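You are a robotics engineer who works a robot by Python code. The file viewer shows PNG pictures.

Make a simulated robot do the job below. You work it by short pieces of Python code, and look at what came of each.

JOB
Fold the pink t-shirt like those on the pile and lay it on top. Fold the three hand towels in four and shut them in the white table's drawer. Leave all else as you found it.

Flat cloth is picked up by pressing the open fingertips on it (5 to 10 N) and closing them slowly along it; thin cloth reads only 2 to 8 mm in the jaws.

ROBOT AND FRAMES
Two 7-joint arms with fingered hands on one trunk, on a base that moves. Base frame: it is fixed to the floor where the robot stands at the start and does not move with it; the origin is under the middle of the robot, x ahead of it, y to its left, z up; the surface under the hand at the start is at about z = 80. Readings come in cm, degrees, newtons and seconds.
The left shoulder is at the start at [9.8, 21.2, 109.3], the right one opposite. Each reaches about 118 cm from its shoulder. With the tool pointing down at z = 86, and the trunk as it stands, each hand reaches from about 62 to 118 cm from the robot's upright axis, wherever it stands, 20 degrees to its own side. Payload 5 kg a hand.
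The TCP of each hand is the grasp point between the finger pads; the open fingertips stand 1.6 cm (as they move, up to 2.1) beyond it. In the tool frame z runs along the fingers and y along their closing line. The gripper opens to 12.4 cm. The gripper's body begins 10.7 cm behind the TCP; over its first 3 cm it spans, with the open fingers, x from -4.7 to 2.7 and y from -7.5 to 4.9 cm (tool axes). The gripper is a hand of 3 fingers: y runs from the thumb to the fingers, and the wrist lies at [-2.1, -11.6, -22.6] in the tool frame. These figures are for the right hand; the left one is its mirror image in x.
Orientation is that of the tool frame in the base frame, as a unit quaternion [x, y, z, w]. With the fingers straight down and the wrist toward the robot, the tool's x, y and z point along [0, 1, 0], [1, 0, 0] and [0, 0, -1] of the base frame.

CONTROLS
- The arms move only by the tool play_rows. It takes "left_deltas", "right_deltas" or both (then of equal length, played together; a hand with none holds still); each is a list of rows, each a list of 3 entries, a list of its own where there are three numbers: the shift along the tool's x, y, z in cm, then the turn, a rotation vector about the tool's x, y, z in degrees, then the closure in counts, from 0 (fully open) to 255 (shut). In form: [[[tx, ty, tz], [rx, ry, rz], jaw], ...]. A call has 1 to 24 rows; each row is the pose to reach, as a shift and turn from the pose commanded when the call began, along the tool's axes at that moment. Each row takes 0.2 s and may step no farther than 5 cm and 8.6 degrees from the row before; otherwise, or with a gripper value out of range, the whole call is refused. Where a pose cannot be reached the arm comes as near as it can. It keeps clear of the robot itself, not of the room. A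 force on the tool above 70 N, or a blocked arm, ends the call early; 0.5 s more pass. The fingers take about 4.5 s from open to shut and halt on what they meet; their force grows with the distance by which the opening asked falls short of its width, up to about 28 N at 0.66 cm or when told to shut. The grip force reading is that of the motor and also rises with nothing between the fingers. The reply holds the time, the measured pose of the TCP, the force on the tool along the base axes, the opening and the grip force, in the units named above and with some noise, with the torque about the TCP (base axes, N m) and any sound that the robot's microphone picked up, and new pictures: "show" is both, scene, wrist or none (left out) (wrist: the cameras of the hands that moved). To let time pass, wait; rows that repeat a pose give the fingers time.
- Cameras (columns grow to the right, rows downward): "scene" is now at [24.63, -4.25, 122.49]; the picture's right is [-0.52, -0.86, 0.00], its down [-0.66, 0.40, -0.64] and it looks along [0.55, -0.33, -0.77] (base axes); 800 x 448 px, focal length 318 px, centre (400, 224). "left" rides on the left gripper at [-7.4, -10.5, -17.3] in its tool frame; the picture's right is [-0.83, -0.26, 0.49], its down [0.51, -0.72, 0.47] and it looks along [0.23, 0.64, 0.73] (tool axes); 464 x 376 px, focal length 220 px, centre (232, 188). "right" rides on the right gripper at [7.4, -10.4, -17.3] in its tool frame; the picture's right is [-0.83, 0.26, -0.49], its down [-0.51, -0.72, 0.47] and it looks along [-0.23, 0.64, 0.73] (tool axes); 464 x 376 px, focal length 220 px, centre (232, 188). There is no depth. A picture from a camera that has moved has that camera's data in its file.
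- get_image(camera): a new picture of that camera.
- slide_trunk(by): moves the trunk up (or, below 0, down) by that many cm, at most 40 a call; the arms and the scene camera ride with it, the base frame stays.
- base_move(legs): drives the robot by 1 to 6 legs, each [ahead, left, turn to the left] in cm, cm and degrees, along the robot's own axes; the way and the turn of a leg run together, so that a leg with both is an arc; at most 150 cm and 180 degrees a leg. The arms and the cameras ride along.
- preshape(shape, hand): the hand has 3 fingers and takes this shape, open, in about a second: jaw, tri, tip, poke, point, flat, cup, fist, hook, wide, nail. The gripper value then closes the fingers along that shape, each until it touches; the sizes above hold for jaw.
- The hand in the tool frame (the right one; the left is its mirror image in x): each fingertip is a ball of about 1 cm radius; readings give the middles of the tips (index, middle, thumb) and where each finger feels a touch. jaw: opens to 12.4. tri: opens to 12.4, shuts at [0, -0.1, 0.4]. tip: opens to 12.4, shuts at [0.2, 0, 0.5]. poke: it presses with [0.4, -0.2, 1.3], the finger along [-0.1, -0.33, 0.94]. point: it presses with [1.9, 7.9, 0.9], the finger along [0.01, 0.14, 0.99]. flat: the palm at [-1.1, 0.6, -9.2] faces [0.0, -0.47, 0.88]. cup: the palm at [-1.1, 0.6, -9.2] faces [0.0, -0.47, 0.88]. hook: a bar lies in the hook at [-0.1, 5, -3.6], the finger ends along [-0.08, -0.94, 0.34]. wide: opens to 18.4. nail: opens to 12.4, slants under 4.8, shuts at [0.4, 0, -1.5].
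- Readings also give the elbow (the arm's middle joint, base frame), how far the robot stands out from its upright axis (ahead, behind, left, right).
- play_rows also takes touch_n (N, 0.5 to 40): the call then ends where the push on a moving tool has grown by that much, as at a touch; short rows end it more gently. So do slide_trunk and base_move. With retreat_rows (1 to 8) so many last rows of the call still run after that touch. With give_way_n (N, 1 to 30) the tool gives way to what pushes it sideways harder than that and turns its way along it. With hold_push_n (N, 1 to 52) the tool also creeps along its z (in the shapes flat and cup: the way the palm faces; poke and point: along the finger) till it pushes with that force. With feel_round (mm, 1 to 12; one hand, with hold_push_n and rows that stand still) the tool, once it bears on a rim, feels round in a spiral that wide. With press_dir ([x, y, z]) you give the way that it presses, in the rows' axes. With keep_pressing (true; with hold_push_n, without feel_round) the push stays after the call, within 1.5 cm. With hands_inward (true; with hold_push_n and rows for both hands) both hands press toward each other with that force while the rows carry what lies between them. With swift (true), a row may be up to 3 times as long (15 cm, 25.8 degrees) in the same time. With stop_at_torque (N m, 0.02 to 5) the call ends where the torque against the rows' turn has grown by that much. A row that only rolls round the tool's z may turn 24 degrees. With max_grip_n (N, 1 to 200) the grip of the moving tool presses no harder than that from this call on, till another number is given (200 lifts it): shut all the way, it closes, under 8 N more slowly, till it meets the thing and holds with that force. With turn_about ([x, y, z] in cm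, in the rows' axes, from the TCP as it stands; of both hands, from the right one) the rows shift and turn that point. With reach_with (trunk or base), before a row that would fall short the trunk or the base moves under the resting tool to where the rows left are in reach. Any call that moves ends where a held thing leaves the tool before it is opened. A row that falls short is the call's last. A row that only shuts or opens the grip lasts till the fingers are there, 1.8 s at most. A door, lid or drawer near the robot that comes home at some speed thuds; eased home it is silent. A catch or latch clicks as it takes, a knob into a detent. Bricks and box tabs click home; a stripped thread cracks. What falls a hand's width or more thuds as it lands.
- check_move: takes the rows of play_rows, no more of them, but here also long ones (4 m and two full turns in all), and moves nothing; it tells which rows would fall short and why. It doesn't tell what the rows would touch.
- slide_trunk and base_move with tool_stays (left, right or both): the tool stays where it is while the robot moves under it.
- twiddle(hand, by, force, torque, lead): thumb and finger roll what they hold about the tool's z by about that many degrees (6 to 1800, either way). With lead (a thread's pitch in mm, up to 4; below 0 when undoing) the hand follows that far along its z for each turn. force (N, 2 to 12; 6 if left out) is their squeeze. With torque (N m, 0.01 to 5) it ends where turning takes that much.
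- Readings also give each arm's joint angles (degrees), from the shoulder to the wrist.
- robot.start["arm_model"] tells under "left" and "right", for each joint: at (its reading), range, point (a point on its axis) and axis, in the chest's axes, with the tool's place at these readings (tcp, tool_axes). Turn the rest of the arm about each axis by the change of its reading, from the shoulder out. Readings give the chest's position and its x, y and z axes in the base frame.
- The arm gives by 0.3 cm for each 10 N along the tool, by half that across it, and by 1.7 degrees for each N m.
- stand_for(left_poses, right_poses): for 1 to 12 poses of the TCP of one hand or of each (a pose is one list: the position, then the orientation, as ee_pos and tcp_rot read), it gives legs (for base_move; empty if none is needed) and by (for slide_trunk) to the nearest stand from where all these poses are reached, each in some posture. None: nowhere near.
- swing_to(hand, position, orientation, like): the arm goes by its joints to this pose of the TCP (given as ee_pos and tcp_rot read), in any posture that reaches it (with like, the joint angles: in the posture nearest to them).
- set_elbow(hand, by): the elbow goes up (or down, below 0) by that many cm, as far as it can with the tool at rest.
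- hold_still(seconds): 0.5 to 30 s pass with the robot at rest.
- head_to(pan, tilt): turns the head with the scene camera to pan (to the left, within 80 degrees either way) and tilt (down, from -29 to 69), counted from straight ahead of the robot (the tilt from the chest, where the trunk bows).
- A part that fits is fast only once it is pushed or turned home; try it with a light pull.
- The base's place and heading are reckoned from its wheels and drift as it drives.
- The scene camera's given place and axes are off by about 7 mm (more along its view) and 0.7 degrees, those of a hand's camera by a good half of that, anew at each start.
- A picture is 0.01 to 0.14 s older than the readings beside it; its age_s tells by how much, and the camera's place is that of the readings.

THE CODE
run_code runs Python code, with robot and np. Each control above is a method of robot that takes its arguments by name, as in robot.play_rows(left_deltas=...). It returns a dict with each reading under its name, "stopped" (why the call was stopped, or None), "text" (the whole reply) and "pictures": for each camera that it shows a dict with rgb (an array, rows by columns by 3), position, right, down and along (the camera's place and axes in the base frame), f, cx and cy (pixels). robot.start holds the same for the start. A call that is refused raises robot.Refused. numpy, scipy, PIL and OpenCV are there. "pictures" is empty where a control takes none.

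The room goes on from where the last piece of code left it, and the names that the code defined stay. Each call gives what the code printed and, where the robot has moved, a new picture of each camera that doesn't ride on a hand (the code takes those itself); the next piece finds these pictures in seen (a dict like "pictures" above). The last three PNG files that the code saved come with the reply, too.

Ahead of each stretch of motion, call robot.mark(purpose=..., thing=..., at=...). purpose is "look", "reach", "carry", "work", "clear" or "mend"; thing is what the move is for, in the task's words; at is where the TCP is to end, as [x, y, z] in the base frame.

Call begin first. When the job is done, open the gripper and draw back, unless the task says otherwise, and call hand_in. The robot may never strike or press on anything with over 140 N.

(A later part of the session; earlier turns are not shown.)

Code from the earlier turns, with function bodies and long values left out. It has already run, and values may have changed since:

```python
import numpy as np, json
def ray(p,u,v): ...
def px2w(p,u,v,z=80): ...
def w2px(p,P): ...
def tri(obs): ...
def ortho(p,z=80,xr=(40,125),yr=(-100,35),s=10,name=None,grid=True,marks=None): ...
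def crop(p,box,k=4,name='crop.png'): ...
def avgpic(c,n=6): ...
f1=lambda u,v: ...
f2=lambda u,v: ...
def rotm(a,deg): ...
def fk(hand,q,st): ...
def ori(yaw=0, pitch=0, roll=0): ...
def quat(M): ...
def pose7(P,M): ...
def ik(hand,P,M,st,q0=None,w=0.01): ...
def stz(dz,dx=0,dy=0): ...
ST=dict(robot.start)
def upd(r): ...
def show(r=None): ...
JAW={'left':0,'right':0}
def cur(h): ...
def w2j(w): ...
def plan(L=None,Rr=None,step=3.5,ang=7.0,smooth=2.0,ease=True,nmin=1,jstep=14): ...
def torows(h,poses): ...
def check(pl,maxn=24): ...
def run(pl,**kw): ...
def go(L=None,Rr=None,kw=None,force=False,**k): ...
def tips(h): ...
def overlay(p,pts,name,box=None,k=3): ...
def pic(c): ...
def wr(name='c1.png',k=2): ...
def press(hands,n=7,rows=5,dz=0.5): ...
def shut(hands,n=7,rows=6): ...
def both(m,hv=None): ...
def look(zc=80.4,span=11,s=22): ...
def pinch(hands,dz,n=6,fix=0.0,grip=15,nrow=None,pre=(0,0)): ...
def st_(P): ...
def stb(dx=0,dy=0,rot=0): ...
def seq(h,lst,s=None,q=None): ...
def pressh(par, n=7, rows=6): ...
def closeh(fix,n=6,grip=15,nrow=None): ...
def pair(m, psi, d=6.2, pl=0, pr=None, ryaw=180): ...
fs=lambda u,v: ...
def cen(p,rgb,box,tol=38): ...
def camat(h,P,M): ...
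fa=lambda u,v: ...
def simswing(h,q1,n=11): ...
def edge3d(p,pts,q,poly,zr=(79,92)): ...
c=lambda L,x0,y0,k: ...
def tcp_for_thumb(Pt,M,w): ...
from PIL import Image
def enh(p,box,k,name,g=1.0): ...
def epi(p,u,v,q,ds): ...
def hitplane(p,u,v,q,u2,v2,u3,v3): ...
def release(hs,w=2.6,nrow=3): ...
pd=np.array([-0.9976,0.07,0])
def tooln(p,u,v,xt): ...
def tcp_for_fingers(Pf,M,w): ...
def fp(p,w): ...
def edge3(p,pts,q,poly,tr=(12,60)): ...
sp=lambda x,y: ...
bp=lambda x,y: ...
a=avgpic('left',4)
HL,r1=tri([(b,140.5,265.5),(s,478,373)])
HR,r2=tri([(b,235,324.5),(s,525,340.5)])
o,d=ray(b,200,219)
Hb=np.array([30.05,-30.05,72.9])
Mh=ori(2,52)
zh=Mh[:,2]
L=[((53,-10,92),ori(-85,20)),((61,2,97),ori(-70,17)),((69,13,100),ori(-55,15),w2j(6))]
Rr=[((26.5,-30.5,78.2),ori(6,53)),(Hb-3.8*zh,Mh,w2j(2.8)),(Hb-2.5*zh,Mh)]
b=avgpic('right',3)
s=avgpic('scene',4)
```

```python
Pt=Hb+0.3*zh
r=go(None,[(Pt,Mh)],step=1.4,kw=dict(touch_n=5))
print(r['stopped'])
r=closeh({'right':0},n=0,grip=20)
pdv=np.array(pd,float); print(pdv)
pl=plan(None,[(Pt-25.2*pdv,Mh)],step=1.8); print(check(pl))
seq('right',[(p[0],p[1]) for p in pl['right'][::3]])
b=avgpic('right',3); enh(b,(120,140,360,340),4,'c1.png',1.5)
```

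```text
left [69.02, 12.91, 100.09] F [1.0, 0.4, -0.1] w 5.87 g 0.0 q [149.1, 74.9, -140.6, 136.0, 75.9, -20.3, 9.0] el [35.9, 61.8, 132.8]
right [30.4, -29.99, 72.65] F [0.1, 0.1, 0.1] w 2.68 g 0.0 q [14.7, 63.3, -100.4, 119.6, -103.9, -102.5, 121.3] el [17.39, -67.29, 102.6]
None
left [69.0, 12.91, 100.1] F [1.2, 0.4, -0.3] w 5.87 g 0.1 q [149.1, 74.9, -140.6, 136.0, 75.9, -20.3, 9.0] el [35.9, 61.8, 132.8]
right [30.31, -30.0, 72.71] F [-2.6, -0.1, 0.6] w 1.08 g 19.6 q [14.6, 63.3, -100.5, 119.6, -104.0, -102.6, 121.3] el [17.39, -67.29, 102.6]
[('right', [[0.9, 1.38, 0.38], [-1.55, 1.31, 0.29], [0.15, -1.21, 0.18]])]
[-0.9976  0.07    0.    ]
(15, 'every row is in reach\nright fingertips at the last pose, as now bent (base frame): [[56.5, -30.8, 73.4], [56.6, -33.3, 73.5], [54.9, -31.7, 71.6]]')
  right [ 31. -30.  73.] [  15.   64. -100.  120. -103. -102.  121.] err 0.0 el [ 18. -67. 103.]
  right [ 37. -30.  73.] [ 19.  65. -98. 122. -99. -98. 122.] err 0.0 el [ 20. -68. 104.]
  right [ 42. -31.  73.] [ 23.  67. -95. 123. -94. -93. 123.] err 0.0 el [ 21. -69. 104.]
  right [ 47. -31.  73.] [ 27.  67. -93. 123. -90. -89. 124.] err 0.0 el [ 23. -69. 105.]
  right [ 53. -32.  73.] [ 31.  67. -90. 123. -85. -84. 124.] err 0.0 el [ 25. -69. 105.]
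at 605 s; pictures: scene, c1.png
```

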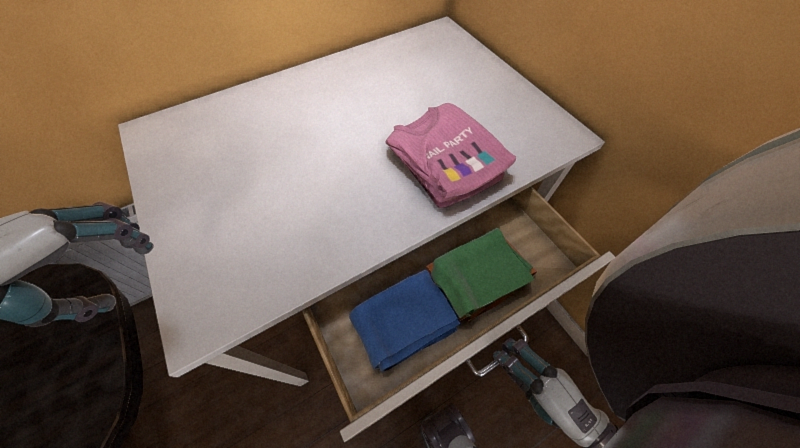

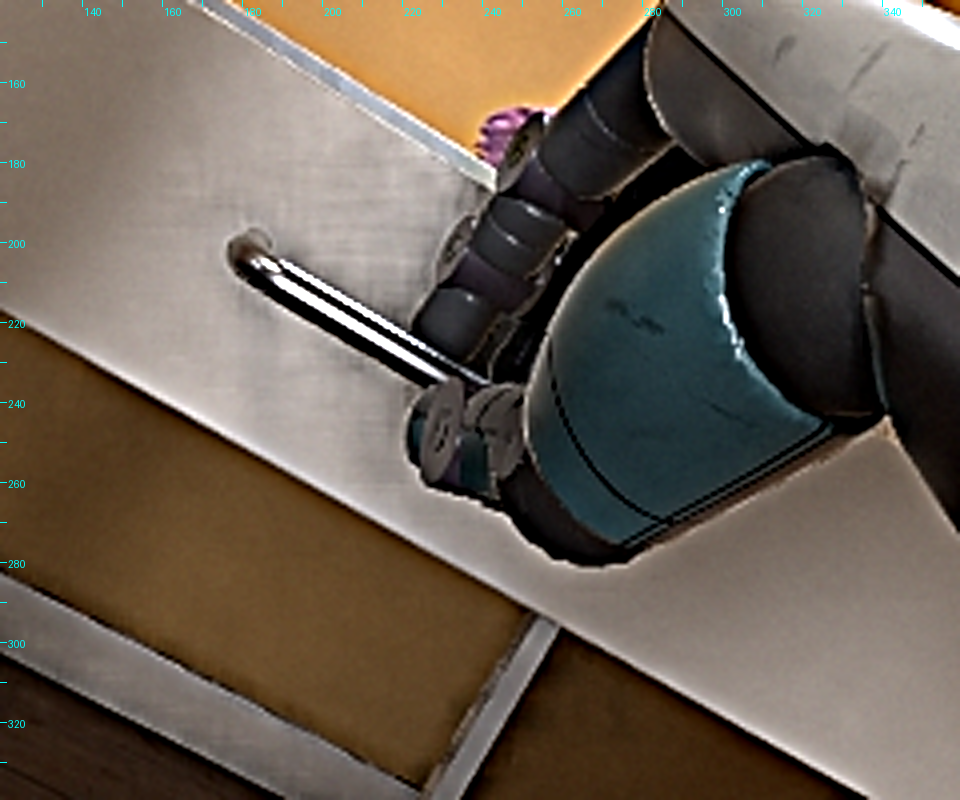

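```python
robot.mark(purpose='work',thing="the white table's drawer",at=(Pt-25*pdv).round(1).tolist())
r=go(None,[(Pt-22*pdv,Mh)],step=1.6)
print(r['stopped'], r['text'][-300:])
s=avgpic('scene',2); enh(s,(280,130,640,400),3,'c1.png',1.4)
if not r['stopped'] and abs(ST['right_force'][0] if 'right_force' in ST else 0)<12:
    r=go(None,[(Pt-26.3*pdv,Mh)],step=0.4,kw=dict(touch_n=9))
    print(r['stopped'], r['text'])
b=avgpic('right',3); Image.fromarray(b['rgb']).resize((928,752),Image.LANCZOS).save('c2.png')
```

```text
left [68.99, 12.9, 100.11] F [0.9, 0.4, -0.2] w 5.87 g 0.0 q [148.9, 74.8, -140.6, 135.9, 75.6, -20.1, 9.1] el [35.89, 61.81, 133.0]
right [51.99, -31.66, 72.83] F [-6.2, -3.6, 6.2] w 1.08 g 20.6 q [30.3, 67.7, -90.0, 123.1, -85.4, -84.4, 124.7] el [24.42, -69.0, 105.5]
None s z of: [180.0, -100.0]
trunk travel left (down, up): [-46.1, 10.3]
robot x, y, heading: [15.9, -4.6, -0.0]
stands out: [59.0, 26.0, 76.0, 72.0]
chest position: [20.34, -4.94, 127.76]
chest axes: [[0.9101, 0.0006, -0.4144], [-0.0007, 1.0, 0.0], [0.4144, 0.0003, 0.9101]]
head pan, tilt: [-35.0, 60.1]
STOPPED: stopped in row 12 (right hand): the force on the tool changed by as much as was asked; the commanded pose now lies on the row's line, as far along as the tool got
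left [68.98, 12.88, 100.13] F [0.7, 0.5, -0.1] w 5.87 g 0.0 q [149.2, 74.9, -140.6, 136.0, 76.0, -20.3, 8.9] el [35.89, 61.8, 132.79]
right [55.3, -31.84, 72.88] F [-3.5, -4.4, 5.5] w 1.08 g 19.8 q [33.2, 67.5, -88.9, 122.5, -82.8, -82.1, 124.1] el [25.59, -68.89, 105.4]
stopped in row 12 (right hand): the force on the tool changed by as much as was asked; the commanded pose now lies on the row's line, as far along as the tool got t: 611.4
left_ee_pos: [68.98, 12.88, 100.13]
left_tcp_rot: [0.946, 0.297, 0.042, 0.125]
left_contact_force: [0.7, 0.5, -0.1]
left_torque: [-0.05, 0.05, -0.09]
left_width: 5.87
left_finger_force: 0.0
left_shape: jaw
left_fingertips: [[-0.82, 3.86, 0.52], [1.58, 3.93, 0.55], [-0.04, -4.0, 0.37]]
left_joint angles: [149.2, 74.9, -140.6, 136.0, 76.0, -20.3, 8.9]
left_elbow: [35.89, 61.8, 132.79]
right_ee_pos: [55.3, -31.84, 72.88]
right_tcp_rot: [0.622, 0.647, 0.314, 0.308]
right_contact_force: [-3.5, -4.4, 5.5]
right_torque: [0.05, 0.02, -0.07]
right_width: 1.08
right_finger_force: 19.8
right_shape: jaw
right_fingertips: [[0.76, 1.28, 0.37], [-1.54, 1.19, 0.28], [0.01, -1.27, 0.2]]
right_touch: [[0.74, 0.55, 0.5], [-1.43, 0.52, 0.38], [-0.01, -0.51, 0.44]]
right_joint angles: [33.2, 67.5, -88.9, 122.5, -82.8, -82.1, 124.1]
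right_elbow: [25.59, -68.89, 105.4]
right joints allow a turn about the tool's z of: [170.0, -90.0]
trunk travel left (down, up): [-46.0, 10.4]
robot x, y, heading: [15.91, -4.6, 0.1]
stands out: [59.0, 26.0, 76.0, 72.0]
chest position: [20.38, -5.0, 127.6]
chest axes: [[0.9091, 0.0009, -0.4166], [-0.0009, 1.0, 0.0002], [0.4166, 0.0002, 0.9091]]
head pan, tilt: [-35.0, 60.1]
heard: thud
stopped in row 12 (right hand): the force on the tool changed by as much as was asked; the commanded pose now lies on the row's line, as far along as the tool got
at 611 s; pictures: scene, c1.png, c2.png
```

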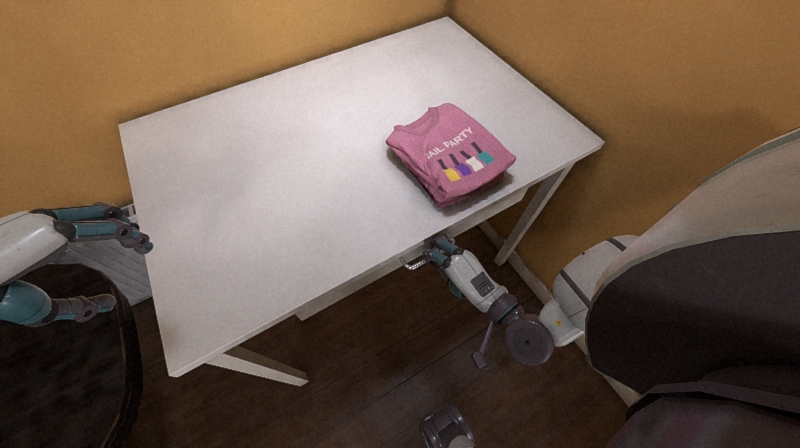

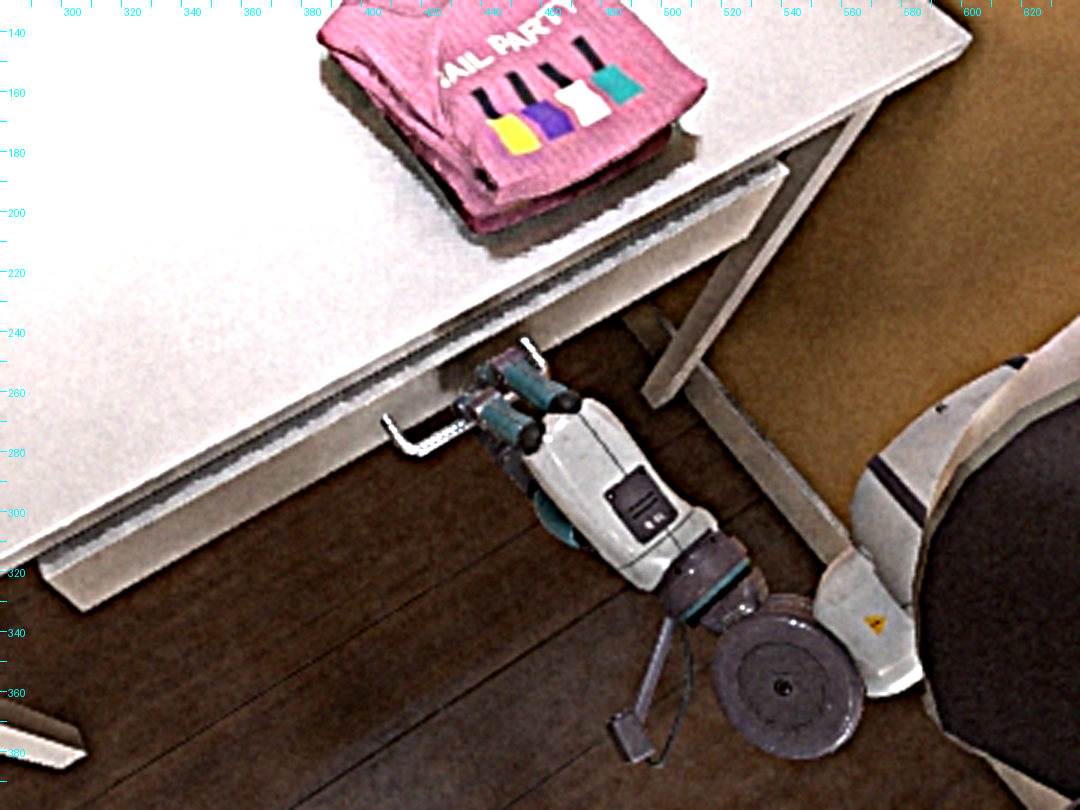

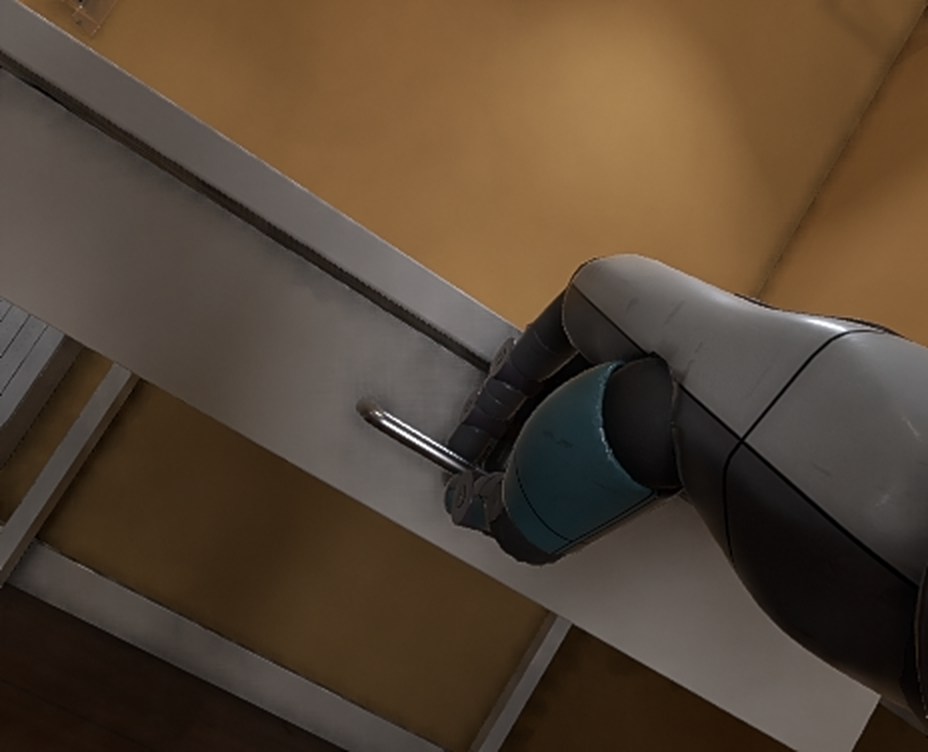

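```python
P0,M0=cur('right')
robot.mark(purpose='clear',thing="the white table's drawer",at=[42,-32,82])
j=int(w2j(2.8))
r=upd(robot.play_rows(right_deltas=[[[0,0,0],[0,0,0],j]]*2)); JAW['right']=j; show(r)
r=go(None,[(P0-4*M0[:,2],M0),((46,-32,78.5),ori(6,52),w2j(4.5)),((41,-32.5,82),ori(10,52),w2j(6))],step=2.5,smooth=0.8)
s=avgpic('scene',4); b=avgpic('right',4); a=avgpic('left',3)
Image.fromarray(s['rgb']).resize((1600,896),Image.LANCZOS).save('c1.png'); wr('c2.png'); enh(s,(370,85,540,225),7,'c3.png',1.1)
```

```text
left [69.01, 12.88, 100.14] F [0.9, 0.5, -0.4] w 5.87 g 0.0 q [149.3, 74.9, -140.5, 136.1, 76.0, -20.4, 8.9] el [35.89, 61.8, 132.79]
right [54.81, -31.81, 72.62] F [-10.9, 2.1, -10.8] w 2.66 g 0.0 q [32.8, 67.3, -89.1, 122.3, -83.3, -82.5, 124.3] el [25.49, -68.89, 105.19]
left [69.04, 12.92, 100.08] F [0.9, 0.4, -0.4] w 5.87 g 0.0 q [149.2, 74.9, -140.6, 136.0, 76.0, -20.3, 8.9] el [35.89, 61.8, 132.79]
right [41.68, -32.38, 82.0] F [0.1, 0.3, 0.1] w 5.81 g 0.2 q [22.4, 80.3, -94.9, 134.9, -99.9, -85.8, 125.1] el [21.6, -72.7, 115.19]
at 616 s; pictures: scene, c1.png, c2.png, c3.png
```

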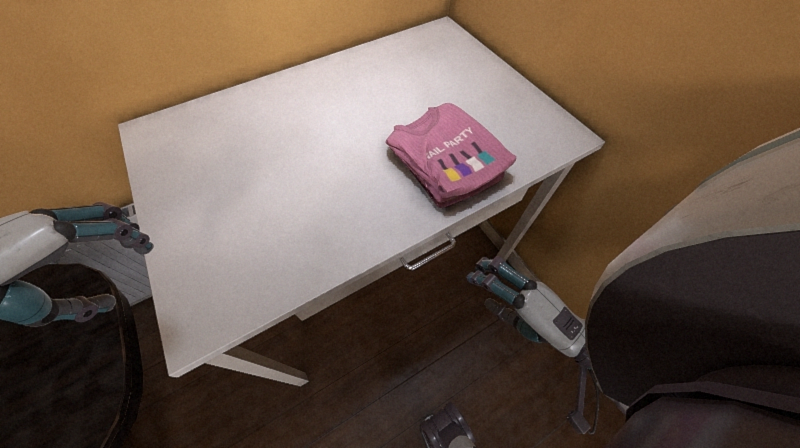

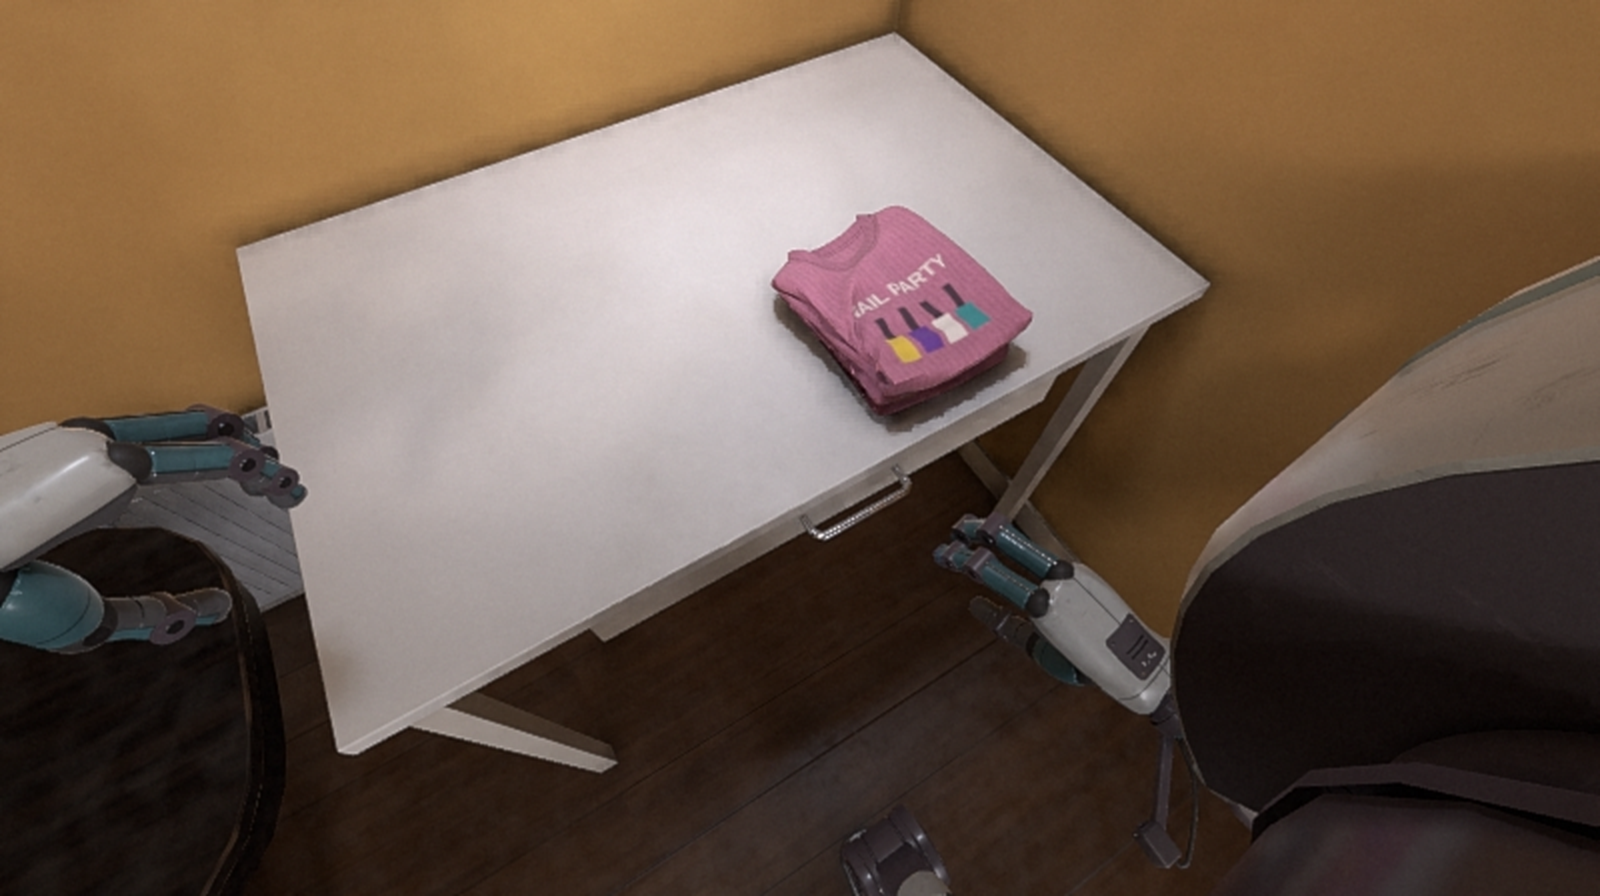

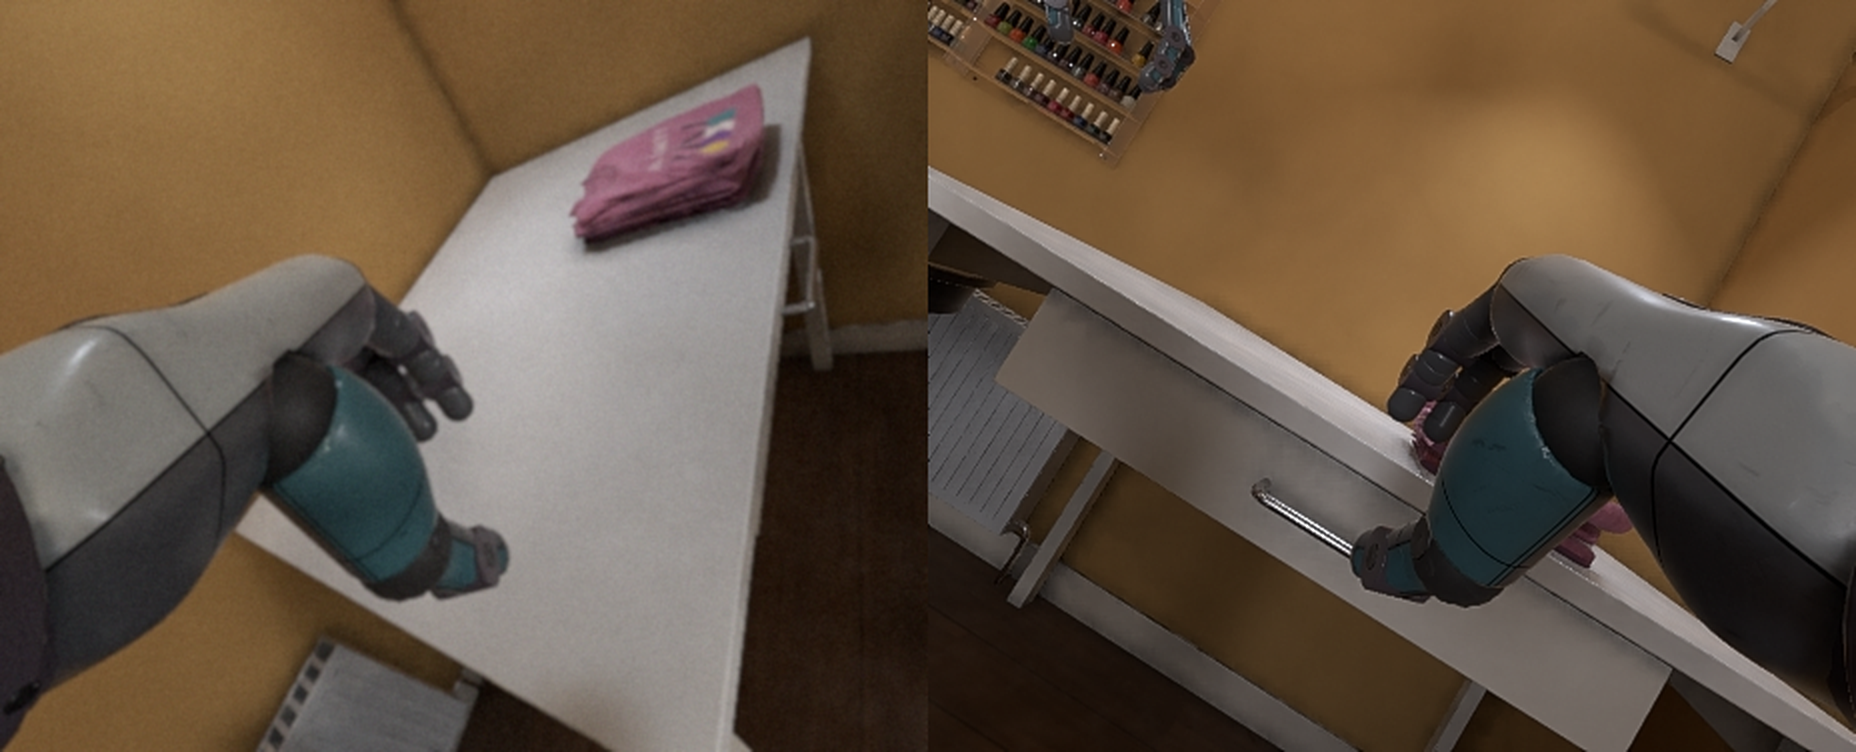

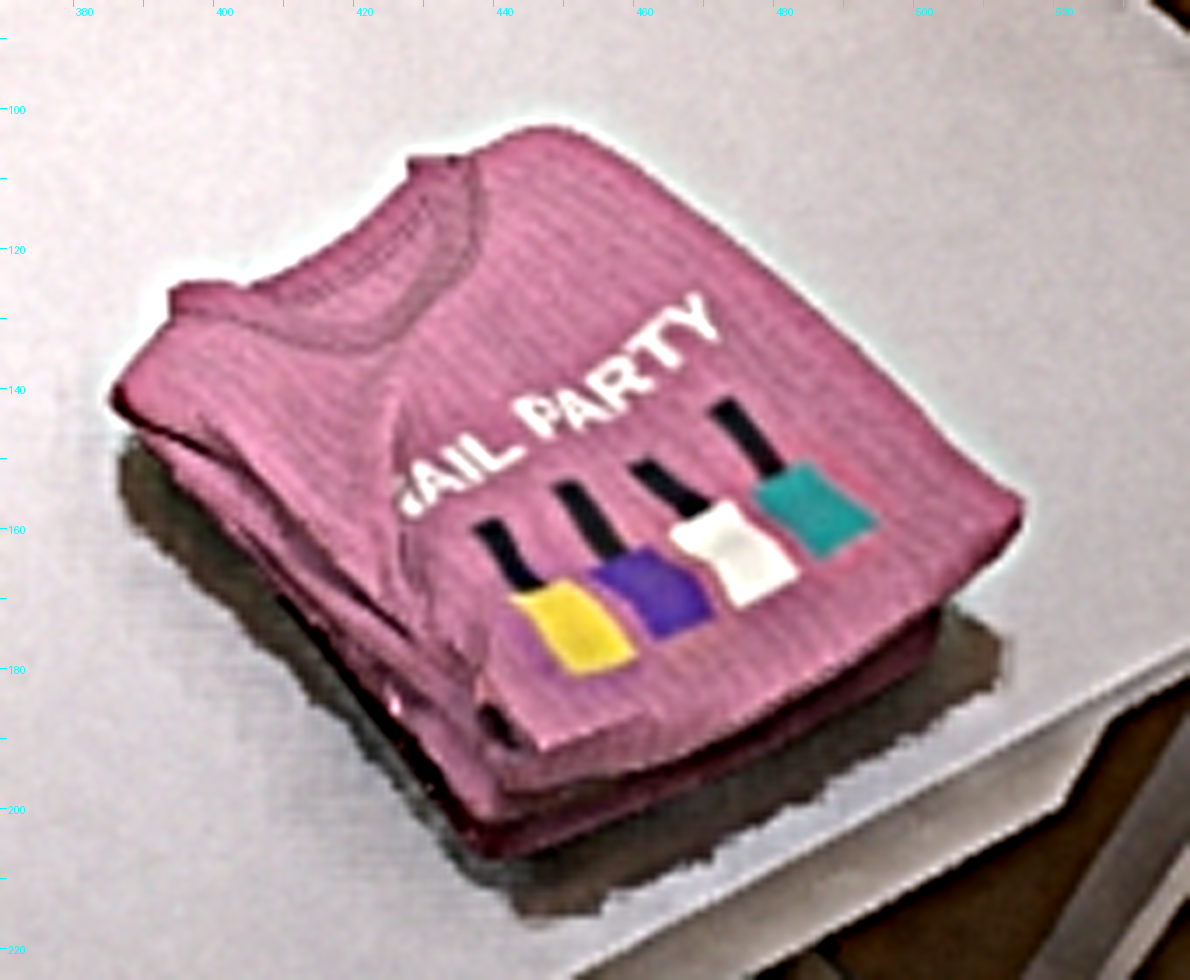

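```python
enh(s,(390,220,470,285),10,'c1.png',1.3); enh(b,(140,215,230,300),9,'c2.png',1.5)
X,res=tri([(s,409.5,268),(b,165,246.5)]); print(X,res)
print([px2w(s,u,v,72.9).round(1) for u,v in [(409.5,268),(453,242.5),(431,256.5)]])
print([px2w(s,u,v,80).round(1) for u,v in [(169,374),(604,142),(447,16),(118,124)]])
```

```text
[ 55.6340234  -26.11001791  72.98755932] [np.float64(0.29602676636388553), np.float64(0.29602676636386915)]
[array([ 55.6, -25.8,  72.9]), array([ 54.9, -38. ,  72.9]), array([ 55.1, -31.5,  72.9])]
[array([61.1, 21.1, 80. ]), array([ 52.8, -85. ,  80. ]), array([122.6, -89.7,  80. ]), array([131.2,  15.7,  80. ])]
at 616 s; pictures: c1.png, c2.png
```

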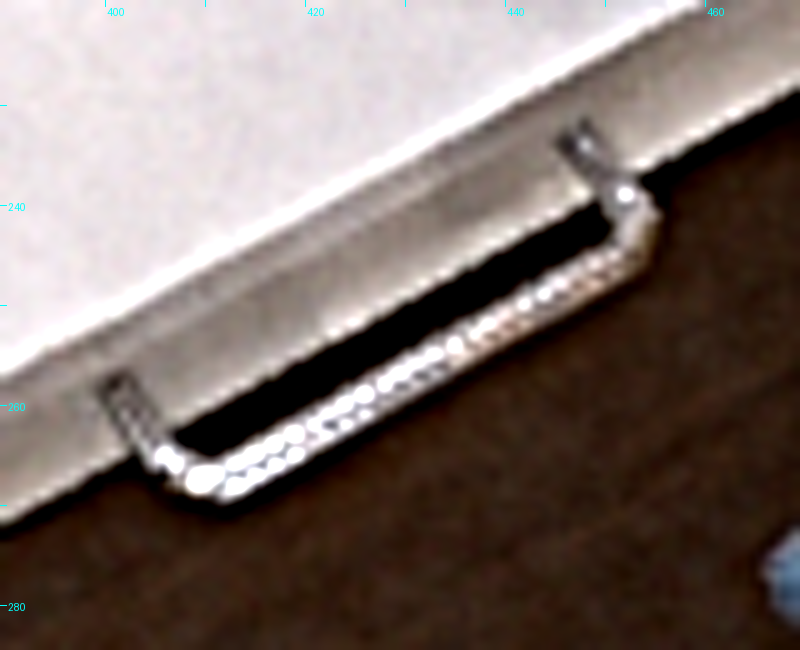

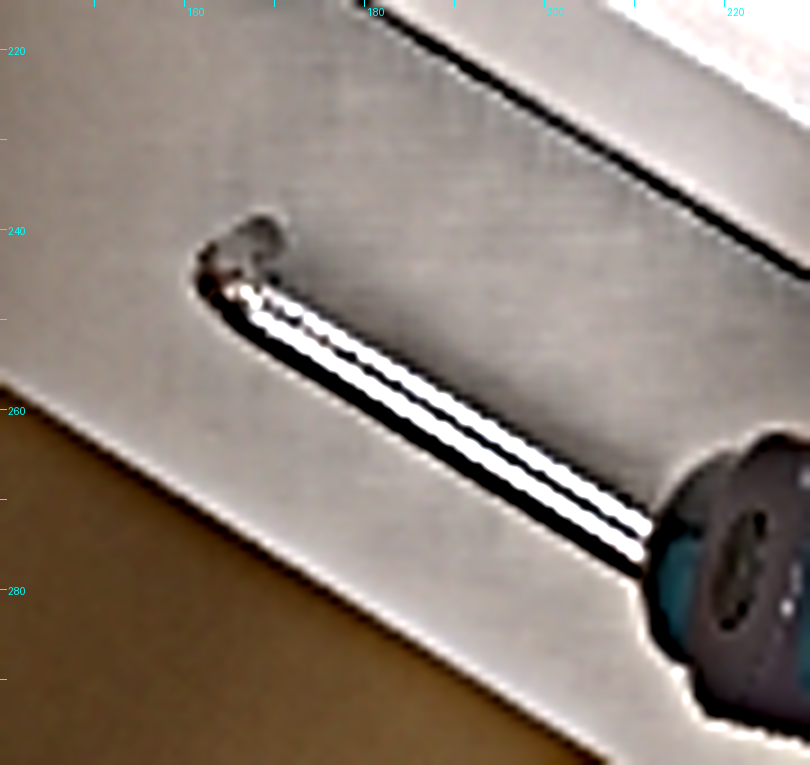

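Request:
hand_in()

```text
Handed in.
```

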